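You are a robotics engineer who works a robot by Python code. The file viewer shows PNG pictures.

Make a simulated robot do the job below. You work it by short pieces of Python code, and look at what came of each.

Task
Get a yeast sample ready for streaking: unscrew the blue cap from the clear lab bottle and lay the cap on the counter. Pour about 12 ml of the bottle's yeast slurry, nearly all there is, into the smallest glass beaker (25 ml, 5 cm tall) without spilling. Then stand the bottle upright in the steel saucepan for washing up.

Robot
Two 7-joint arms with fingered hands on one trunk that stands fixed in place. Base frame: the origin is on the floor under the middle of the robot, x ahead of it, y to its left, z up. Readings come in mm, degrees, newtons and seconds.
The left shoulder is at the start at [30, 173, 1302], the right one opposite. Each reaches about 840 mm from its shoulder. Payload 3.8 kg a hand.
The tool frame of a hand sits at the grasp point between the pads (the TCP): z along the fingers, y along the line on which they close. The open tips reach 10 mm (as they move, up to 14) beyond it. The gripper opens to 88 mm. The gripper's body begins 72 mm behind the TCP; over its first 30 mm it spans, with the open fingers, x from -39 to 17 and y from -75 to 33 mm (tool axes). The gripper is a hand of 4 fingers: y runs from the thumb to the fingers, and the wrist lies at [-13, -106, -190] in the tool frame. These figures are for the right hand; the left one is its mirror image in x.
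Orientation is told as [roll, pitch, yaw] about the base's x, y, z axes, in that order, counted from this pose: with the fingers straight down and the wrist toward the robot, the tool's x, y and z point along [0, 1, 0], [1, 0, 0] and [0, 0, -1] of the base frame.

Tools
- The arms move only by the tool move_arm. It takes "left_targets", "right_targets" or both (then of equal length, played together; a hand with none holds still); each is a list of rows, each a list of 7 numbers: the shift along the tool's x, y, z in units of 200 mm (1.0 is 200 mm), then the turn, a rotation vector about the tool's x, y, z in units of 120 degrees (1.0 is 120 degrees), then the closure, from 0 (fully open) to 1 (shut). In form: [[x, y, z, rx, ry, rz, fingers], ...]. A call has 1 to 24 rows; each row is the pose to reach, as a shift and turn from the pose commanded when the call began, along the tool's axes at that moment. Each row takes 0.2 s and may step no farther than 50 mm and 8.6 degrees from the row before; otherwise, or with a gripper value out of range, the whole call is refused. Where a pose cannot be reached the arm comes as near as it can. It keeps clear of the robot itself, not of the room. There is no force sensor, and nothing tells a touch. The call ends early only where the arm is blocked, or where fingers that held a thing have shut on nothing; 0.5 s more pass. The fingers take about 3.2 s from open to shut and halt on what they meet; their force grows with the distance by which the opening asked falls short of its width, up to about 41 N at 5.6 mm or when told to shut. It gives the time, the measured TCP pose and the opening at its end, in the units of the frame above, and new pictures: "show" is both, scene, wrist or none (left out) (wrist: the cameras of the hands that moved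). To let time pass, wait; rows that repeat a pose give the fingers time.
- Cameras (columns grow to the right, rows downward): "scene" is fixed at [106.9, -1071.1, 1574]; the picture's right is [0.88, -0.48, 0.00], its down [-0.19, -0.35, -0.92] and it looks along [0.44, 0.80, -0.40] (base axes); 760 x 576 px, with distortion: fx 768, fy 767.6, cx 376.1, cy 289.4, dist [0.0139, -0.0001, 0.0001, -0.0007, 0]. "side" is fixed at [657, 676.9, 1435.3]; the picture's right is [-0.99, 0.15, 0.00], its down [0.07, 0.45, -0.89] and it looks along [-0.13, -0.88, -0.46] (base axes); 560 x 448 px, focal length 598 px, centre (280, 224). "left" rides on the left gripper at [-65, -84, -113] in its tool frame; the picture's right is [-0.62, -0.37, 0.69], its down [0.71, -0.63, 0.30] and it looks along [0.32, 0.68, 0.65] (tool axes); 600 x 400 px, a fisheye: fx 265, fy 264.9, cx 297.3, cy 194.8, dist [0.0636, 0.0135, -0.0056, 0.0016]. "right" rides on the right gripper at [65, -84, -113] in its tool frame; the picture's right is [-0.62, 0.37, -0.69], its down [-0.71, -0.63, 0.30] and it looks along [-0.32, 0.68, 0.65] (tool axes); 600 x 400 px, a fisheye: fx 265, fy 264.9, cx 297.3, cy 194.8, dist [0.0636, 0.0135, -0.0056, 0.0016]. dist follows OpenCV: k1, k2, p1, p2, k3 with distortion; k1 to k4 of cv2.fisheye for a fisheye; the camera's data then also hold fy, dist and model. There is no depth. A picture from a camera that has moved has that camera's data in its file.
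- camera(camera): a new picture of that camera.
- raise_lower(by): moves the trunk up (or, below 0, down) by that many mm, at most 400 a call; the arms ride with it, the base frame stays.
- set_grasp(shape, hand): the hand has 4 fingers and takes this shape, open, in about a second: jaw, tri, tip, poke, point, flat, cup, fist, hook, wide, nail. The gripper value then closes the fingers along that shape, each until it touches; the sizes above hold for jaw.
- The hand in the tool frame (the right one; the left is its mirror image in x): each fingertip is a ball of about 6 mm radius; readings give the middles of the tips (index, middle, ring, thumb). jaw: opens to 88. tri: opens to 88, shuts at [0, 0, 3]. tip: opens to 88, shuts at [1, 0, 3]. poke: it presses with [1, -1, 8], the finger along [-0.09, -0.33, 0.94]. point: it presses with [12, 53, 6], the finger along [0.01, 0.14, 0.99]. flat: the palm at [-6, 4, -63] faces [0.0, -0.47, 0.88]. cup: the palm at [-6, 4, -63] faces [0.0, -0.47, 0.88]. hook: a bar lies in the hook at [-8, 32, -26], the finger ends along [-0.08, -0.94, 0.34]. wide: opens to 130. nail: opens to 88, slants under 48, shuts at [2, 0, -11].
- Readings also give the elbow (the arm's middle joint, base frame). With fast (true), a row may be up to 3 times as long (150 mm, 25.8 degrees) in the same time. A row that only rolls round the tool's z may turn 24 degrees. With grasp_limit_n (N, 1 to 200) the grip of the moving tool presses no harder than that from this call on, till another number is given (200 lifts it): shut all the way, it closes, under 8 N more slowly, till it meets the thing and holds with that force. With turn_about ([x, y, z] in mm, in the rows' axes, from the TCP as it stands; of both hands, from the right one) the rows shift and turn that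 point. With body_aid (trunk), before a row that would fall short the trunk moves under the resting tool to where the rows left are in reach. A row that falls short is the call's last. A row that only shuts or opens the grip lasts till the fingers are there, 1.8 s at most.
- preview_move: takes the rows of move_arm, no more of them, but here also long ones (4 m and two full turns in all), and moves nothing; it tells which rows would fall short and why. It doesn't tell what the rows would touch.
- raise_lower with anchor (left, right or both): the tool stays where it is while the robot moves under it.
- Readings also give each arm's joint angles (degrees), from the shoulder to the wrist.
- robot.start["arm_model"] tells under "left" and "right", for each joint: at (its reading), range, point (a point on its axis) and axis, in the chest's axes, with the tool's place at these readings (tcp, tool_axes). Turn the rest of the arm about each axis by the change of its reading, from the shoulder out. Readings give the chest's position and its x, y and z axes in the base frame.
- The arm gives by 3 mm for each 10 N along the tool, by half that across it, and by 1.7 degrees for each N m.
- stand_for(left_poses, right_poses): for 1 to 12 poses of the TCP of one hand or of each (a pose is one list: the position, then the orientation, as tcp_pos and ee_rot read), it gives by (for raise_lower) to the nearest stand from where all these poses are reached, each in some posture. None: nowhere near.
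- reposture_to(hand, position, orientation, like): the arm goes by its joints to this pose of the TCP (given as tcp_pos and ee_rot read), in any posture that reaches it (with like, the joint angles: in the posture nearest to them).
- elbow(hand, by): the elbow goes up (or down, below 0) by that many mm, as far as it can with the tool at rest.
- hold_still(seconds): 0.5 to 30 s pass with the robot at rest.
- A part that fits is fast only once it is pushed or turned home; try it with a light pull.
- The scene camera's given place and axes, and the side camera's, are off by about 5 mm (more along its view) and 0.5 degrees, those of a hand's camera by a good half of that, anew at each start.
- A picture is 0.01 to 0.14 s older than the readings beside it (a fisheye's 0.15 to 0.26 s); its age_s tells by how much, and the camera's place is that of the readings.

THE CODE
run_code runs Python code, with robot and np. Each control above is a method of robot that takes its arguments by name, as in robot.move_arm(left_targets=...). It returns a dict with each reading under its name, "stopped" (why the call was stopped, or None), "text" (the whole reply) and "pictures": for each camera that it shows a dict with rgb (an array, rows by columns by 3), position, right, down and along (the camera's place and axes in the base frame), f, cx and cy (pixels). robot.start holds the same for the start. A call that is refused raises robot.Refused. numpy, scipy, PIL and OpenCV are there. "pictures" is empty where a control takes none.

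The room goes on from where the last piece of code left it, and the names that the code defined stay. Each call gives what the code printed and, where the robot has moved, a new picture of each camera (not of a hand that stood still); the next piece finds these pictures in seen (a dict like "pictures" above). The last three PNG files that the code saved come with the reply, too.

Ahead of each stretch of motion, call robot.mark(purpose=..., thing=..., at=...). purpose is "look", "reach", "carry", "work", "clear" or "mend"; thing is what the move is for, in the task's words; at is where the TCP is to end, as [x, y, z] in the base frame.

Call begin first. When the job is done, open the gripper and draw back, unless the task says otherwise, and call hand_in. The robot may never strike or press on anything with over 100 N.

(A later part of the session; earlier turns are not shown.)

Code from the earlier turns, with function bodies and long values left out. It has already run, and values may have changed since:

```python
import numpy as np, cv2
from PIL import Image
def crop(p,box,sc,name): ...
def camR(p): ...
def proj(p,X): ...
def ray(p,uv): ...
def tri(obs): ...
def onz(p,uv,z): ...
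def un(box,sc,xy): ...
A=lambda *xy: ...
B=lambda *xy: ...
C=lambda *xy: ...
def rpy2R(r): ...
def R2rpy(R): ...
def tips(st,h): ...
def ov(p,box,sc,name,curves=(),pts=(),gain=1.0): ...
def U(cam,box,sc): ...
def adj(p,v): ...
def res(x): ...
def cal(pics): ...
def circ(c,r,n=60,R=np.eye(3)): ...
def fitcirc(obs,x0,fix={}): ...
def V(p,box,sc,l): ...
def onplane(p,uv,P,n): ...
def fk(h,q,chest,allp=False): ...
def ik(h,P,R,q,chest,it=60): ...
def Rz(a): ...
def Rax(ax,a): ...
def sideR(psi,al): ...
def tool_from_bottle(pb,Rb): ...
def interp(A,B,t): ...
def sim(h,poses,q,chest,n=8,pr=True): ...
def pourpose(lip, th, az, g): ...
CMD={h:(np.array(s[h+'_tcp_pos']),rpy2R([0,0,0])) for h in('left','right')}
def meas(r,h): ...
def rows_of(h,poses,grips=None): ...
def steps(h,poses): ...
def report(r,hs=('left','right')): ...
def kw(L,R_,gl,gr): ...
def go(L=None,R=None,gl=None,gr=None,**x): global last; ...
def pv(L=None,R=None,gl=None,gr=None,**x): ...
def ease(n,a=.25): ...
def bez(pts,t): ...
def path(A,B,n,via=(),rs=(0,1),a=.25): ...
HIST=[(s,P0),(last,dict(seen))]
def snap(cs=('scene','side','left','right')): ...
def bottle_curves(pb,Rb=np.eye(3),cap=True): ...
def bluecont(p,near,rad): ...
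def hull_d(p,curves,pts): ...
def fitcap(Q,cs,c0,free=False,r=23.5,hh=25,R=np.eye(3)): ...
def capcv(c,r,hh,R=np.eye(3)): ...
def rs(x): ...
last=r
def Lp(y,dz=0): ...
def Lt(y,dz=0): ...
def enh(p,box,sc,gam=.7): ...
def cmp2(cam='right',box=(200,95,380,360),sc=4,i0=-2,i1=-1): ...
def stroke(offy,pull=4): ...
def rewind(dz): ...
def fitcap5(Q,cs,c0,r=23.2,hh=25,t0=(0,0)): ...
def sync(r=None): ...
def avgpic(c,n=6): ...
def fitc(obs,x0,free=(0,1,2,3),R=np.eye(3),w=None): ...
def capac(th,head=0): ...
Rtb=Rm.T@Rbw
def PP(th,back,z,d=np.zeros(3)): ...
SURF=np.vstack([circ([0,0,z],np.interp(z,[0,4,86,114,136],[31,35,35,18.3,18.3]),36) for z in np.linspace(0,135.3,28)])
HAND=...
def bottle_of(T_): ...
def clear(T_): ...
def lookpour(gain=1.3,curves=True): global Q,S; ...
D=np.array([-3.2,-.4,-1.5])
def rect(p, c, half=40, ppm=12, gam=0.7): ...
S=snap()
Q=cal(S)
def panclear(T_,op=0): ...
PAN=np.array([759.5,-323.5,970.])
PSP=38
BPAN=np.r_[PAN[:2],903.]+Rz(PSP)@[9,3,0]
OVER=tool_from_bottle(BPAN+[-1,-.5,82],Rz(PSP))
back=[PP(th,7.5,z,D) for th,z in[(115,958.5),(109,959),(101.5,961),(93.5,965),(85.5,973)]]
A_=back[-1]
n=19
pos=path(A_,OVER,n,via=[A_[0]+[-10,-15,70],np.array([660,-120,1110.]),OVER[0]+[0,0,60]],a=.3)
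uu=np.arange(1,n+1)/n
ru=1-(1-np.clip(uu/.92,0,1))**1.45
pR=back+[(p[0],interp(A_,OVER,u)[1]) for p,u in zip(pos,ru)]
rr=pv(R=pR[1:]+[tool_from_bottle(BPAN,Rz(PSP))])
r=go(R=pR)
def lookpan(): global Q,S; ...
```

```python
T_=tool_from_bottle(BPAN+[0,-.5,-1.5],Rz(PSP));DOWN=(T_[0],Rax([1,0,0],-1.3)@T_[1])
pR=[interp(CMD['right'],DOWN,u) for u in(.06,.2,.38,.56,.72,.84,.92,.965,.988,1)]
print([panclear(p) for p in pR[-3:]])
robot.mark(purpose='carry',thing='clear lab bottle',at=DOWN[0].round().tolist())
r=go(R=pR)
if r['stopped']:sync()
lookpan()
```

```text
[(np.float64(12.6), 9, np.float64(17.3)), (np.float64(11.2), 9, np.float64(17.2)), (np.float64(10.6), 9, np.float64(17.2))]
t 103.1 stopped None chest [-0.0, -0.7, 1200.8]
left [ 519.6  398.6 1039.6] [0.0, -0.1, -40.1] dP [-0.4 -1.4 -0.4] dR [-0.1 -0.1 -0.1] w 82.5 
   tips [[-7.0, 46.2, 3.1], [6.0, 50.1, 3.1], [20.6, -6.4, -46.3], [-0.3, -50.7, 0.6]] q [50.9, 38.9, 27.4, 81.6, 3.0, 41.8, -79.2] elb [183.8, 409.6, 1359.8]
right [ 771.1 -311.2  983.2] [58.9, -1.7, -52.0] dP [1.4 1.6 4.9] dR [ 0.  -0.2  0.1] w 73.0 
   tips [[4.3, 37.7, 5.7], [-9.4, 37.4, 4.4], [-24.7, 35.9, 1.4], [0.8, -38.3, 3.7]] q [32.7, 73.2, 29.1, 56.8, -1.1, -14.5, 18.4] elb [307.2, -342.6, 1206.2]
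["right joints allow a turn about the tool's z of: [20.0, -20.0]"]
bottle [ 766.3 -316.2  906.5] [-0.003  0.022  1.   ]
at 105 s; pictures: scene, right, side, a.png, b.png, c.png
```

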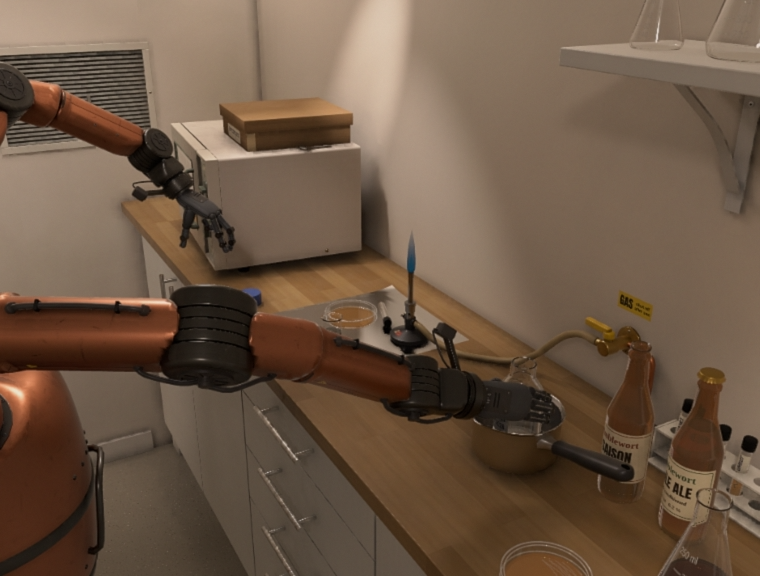

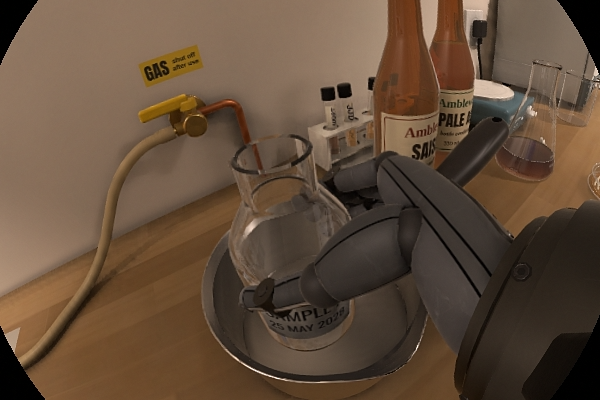

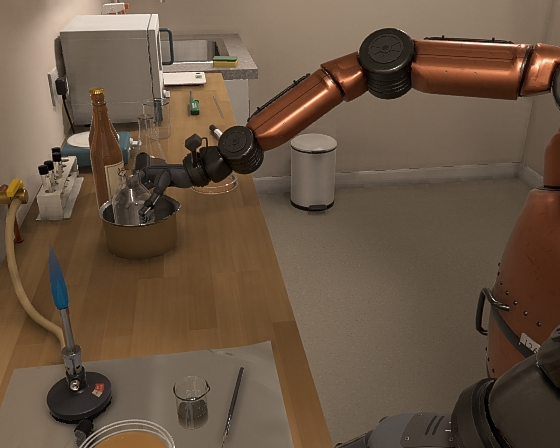

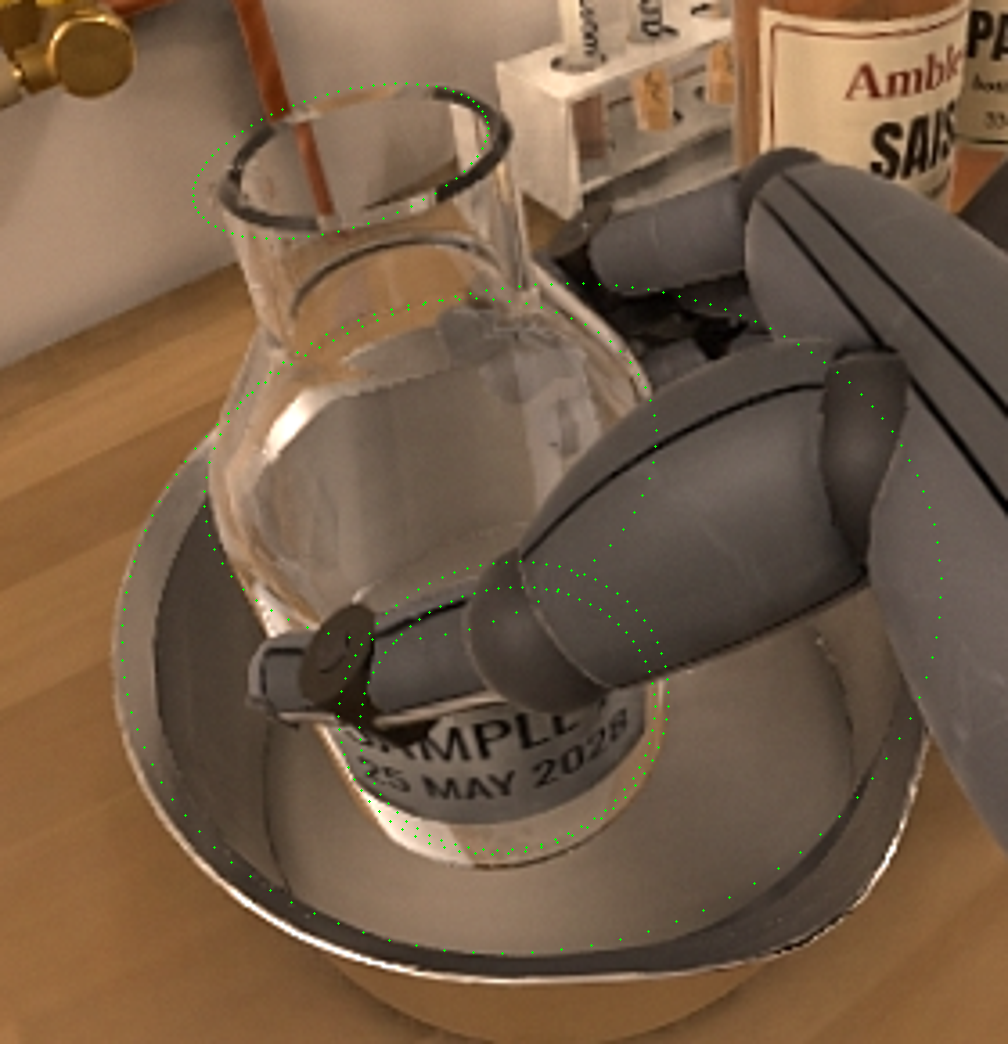

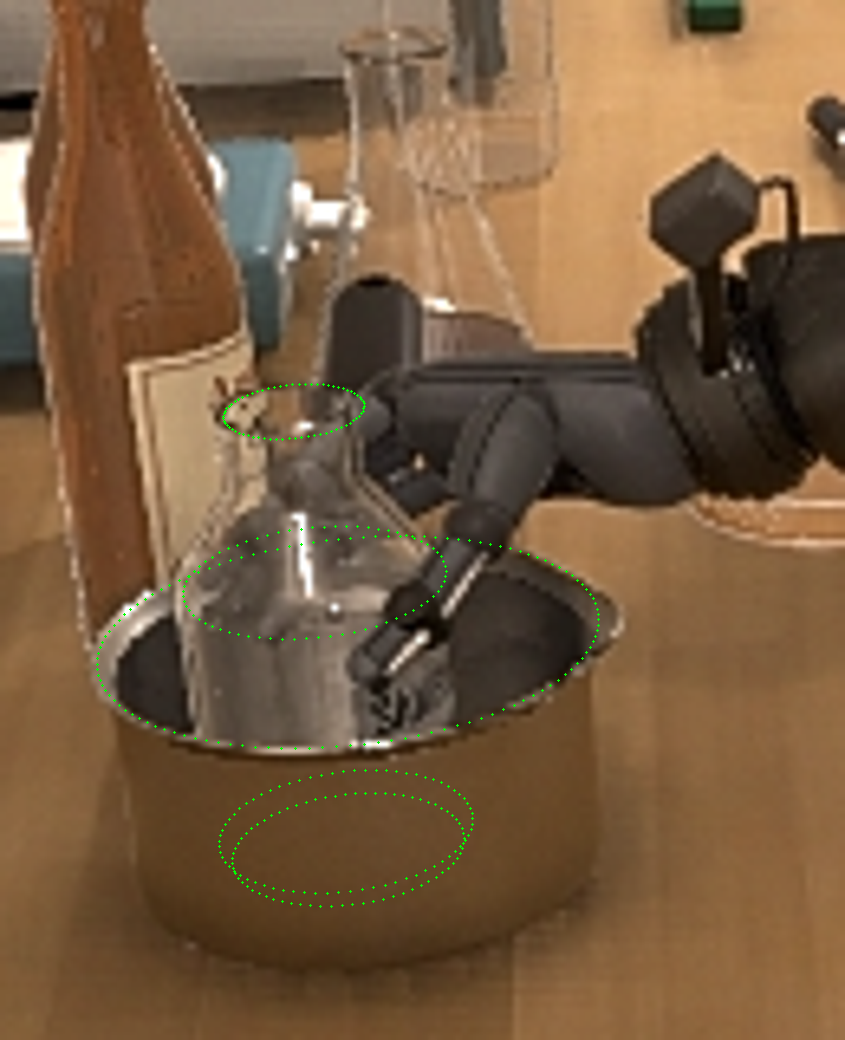

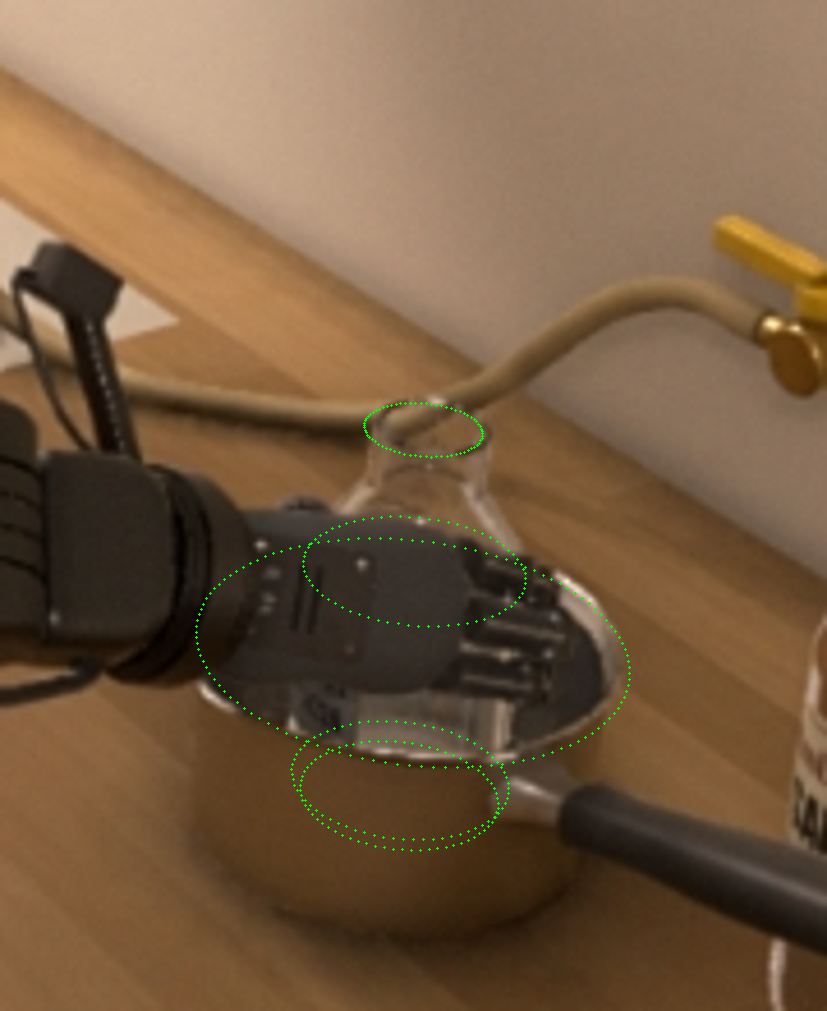

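```python
P,R=CMD['right'];fw=Rz(PSP)[:,0]
END=(P-110*fw+[-70,20,115],R)
pR=[(P,R)]+path((P,R),END,9,via=[P-25*fw+[0,0,45],P-90*fw+[0,0,85]],a=.35)
print([panclear(p,10)[0] for p in pR],steps('right',pR))
robot.mark(purpose='clear',thing='clear lab bottle',at=END[0].round().tolist())
r=go(R=pR,gr=.03)
if r['stopped']:sync()
S=snap();HIST.append((last,S));Q=cal(S)
Image.fromarray(np.hstack([enh(pp['side'],(20,150,300,448),2.6) for pp in(HIST[0][1],S)])).save('a.png')
Image.fromarray(np.hstack([enh(pp['left'],(250,10,390,190),5) for pp in(HIST[-7][1],S)])).save('b.png')
ov(Q['scene'],(430,330,650,500),5,'c.png',bottle_curves([766,-317,905],np.eye(3),False)[2:],gain=1.4)
```

```text
[np.float64(5.8), np.float64(9.0), np.float64(17.0), np.float64(29.6), np.float64(46.9), np.float64(67.1), np.float64(88.9), np.float64(108.6), np.float64(121.3), np.float64(126.7)] [31.8  0. ]
t 108.0 stopped None chest [0.5, -1.0, 1200.8]
left [ 520.   398.2 1039.5] [0.0, 0.0, -40.2] dP [ 0.  -1.8 -0.5] dR [-0.  -0.  -0.2] w 82.5 
   tips [[-7.0, 46.2, 3.1], [6.0, 50.1, 3.1], [20.6, -6.4, -46.3], [-0.3, -50.7, 0.6]] q [50.9, 38.9, 27.4, 81.6, 3.0, 41.9, -79.1] elb [183.8, 409.6, 1359.8]
right [ 612.2 -359.1 1094.3] [58.9, -1.6, -52.0] dP [-0.8  1.5  1. ] dR [ 0.1 -0.1  0.1] w 85.4 
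   tips [[4.6, 49.1, 2.3], [-9.4, 49.3, 3.9], [-23.0, 48.8, -0.8], [0.4, -49.2, 1.9]] q [57.4, 40.2, 40.1, 105.2, -5.7, -24.3, 25.2] elb [172.5, -421.7, 1354.5]
["right joints allow a turn about the tool's z of: [30.0, -150.0]"]
at 109 s; pictures: scene, right, side, a.png, b.png, c.png
```

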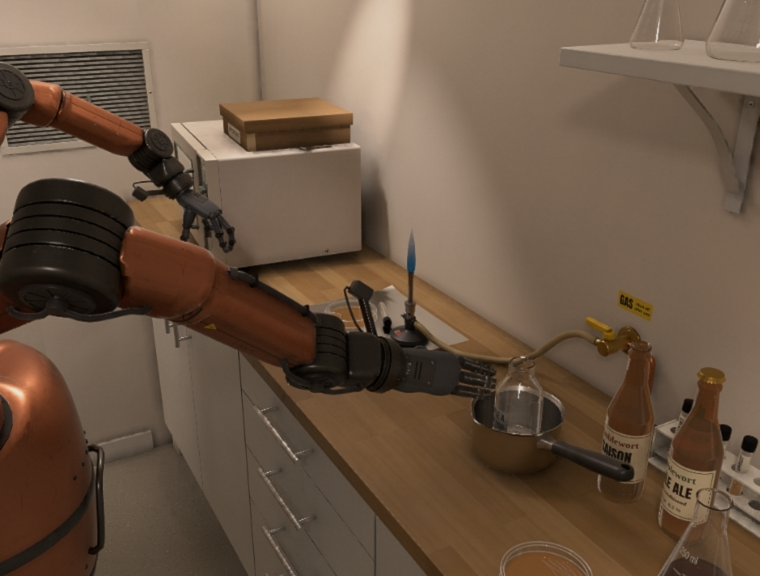

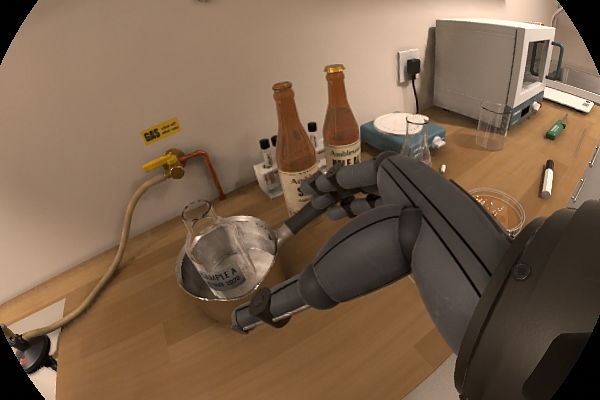

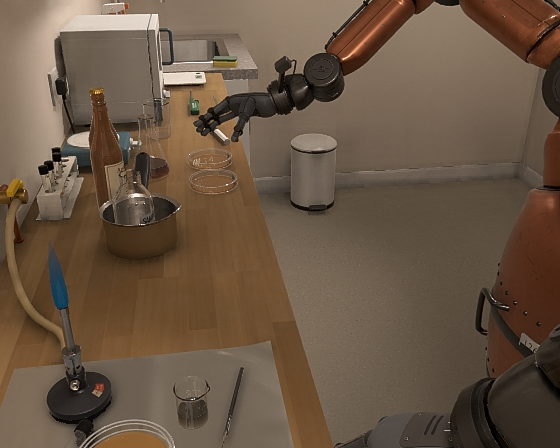

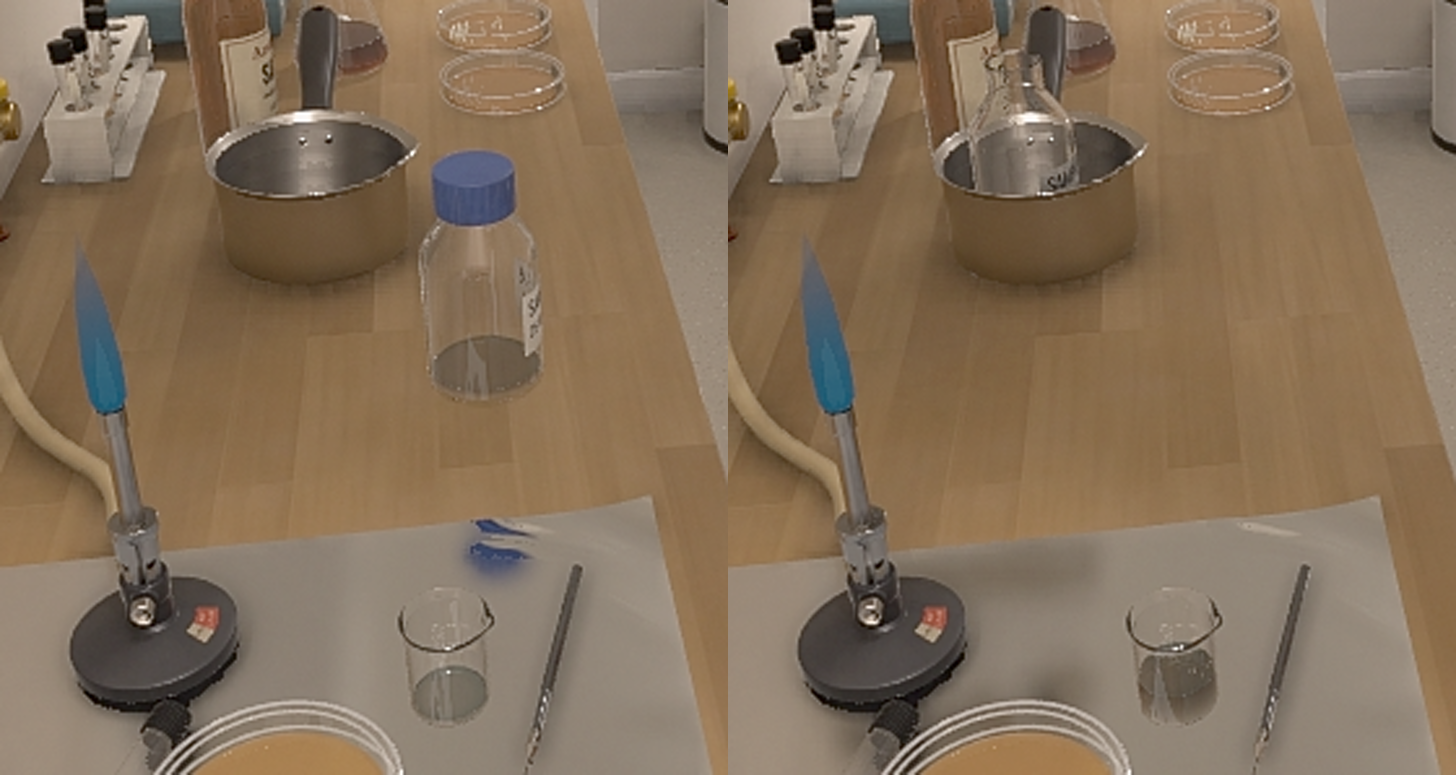

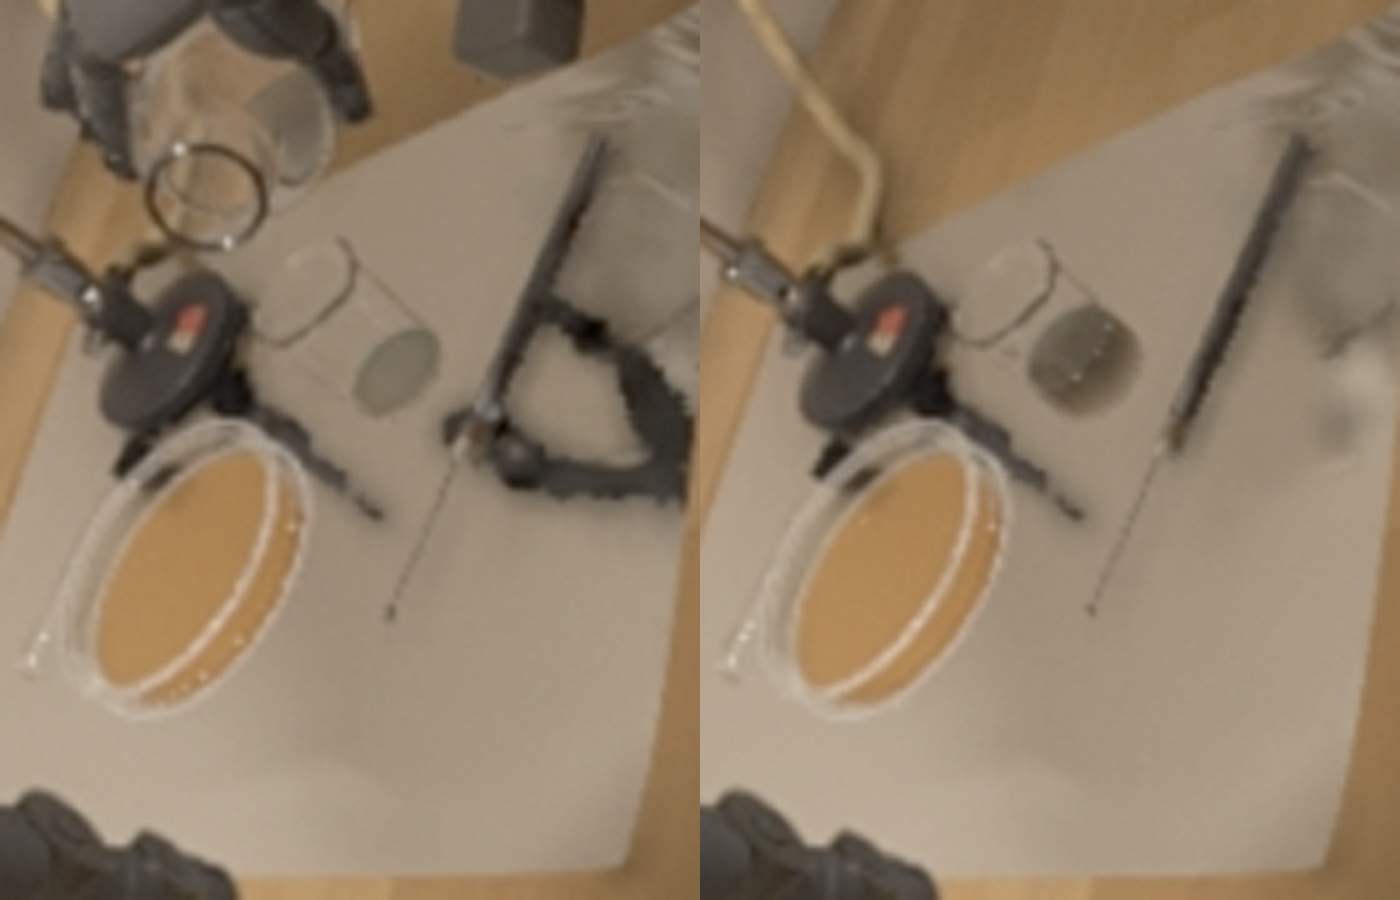

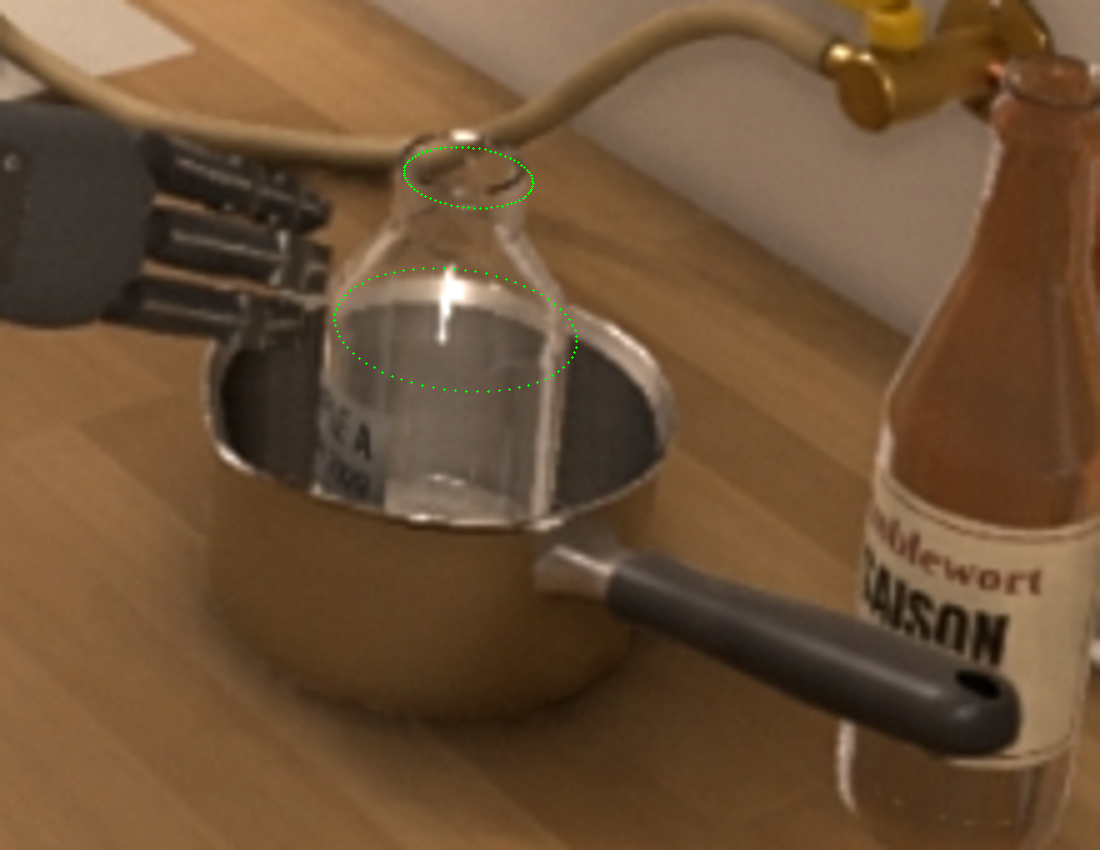

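Request:
hand_in()

```text
Handed in.
```

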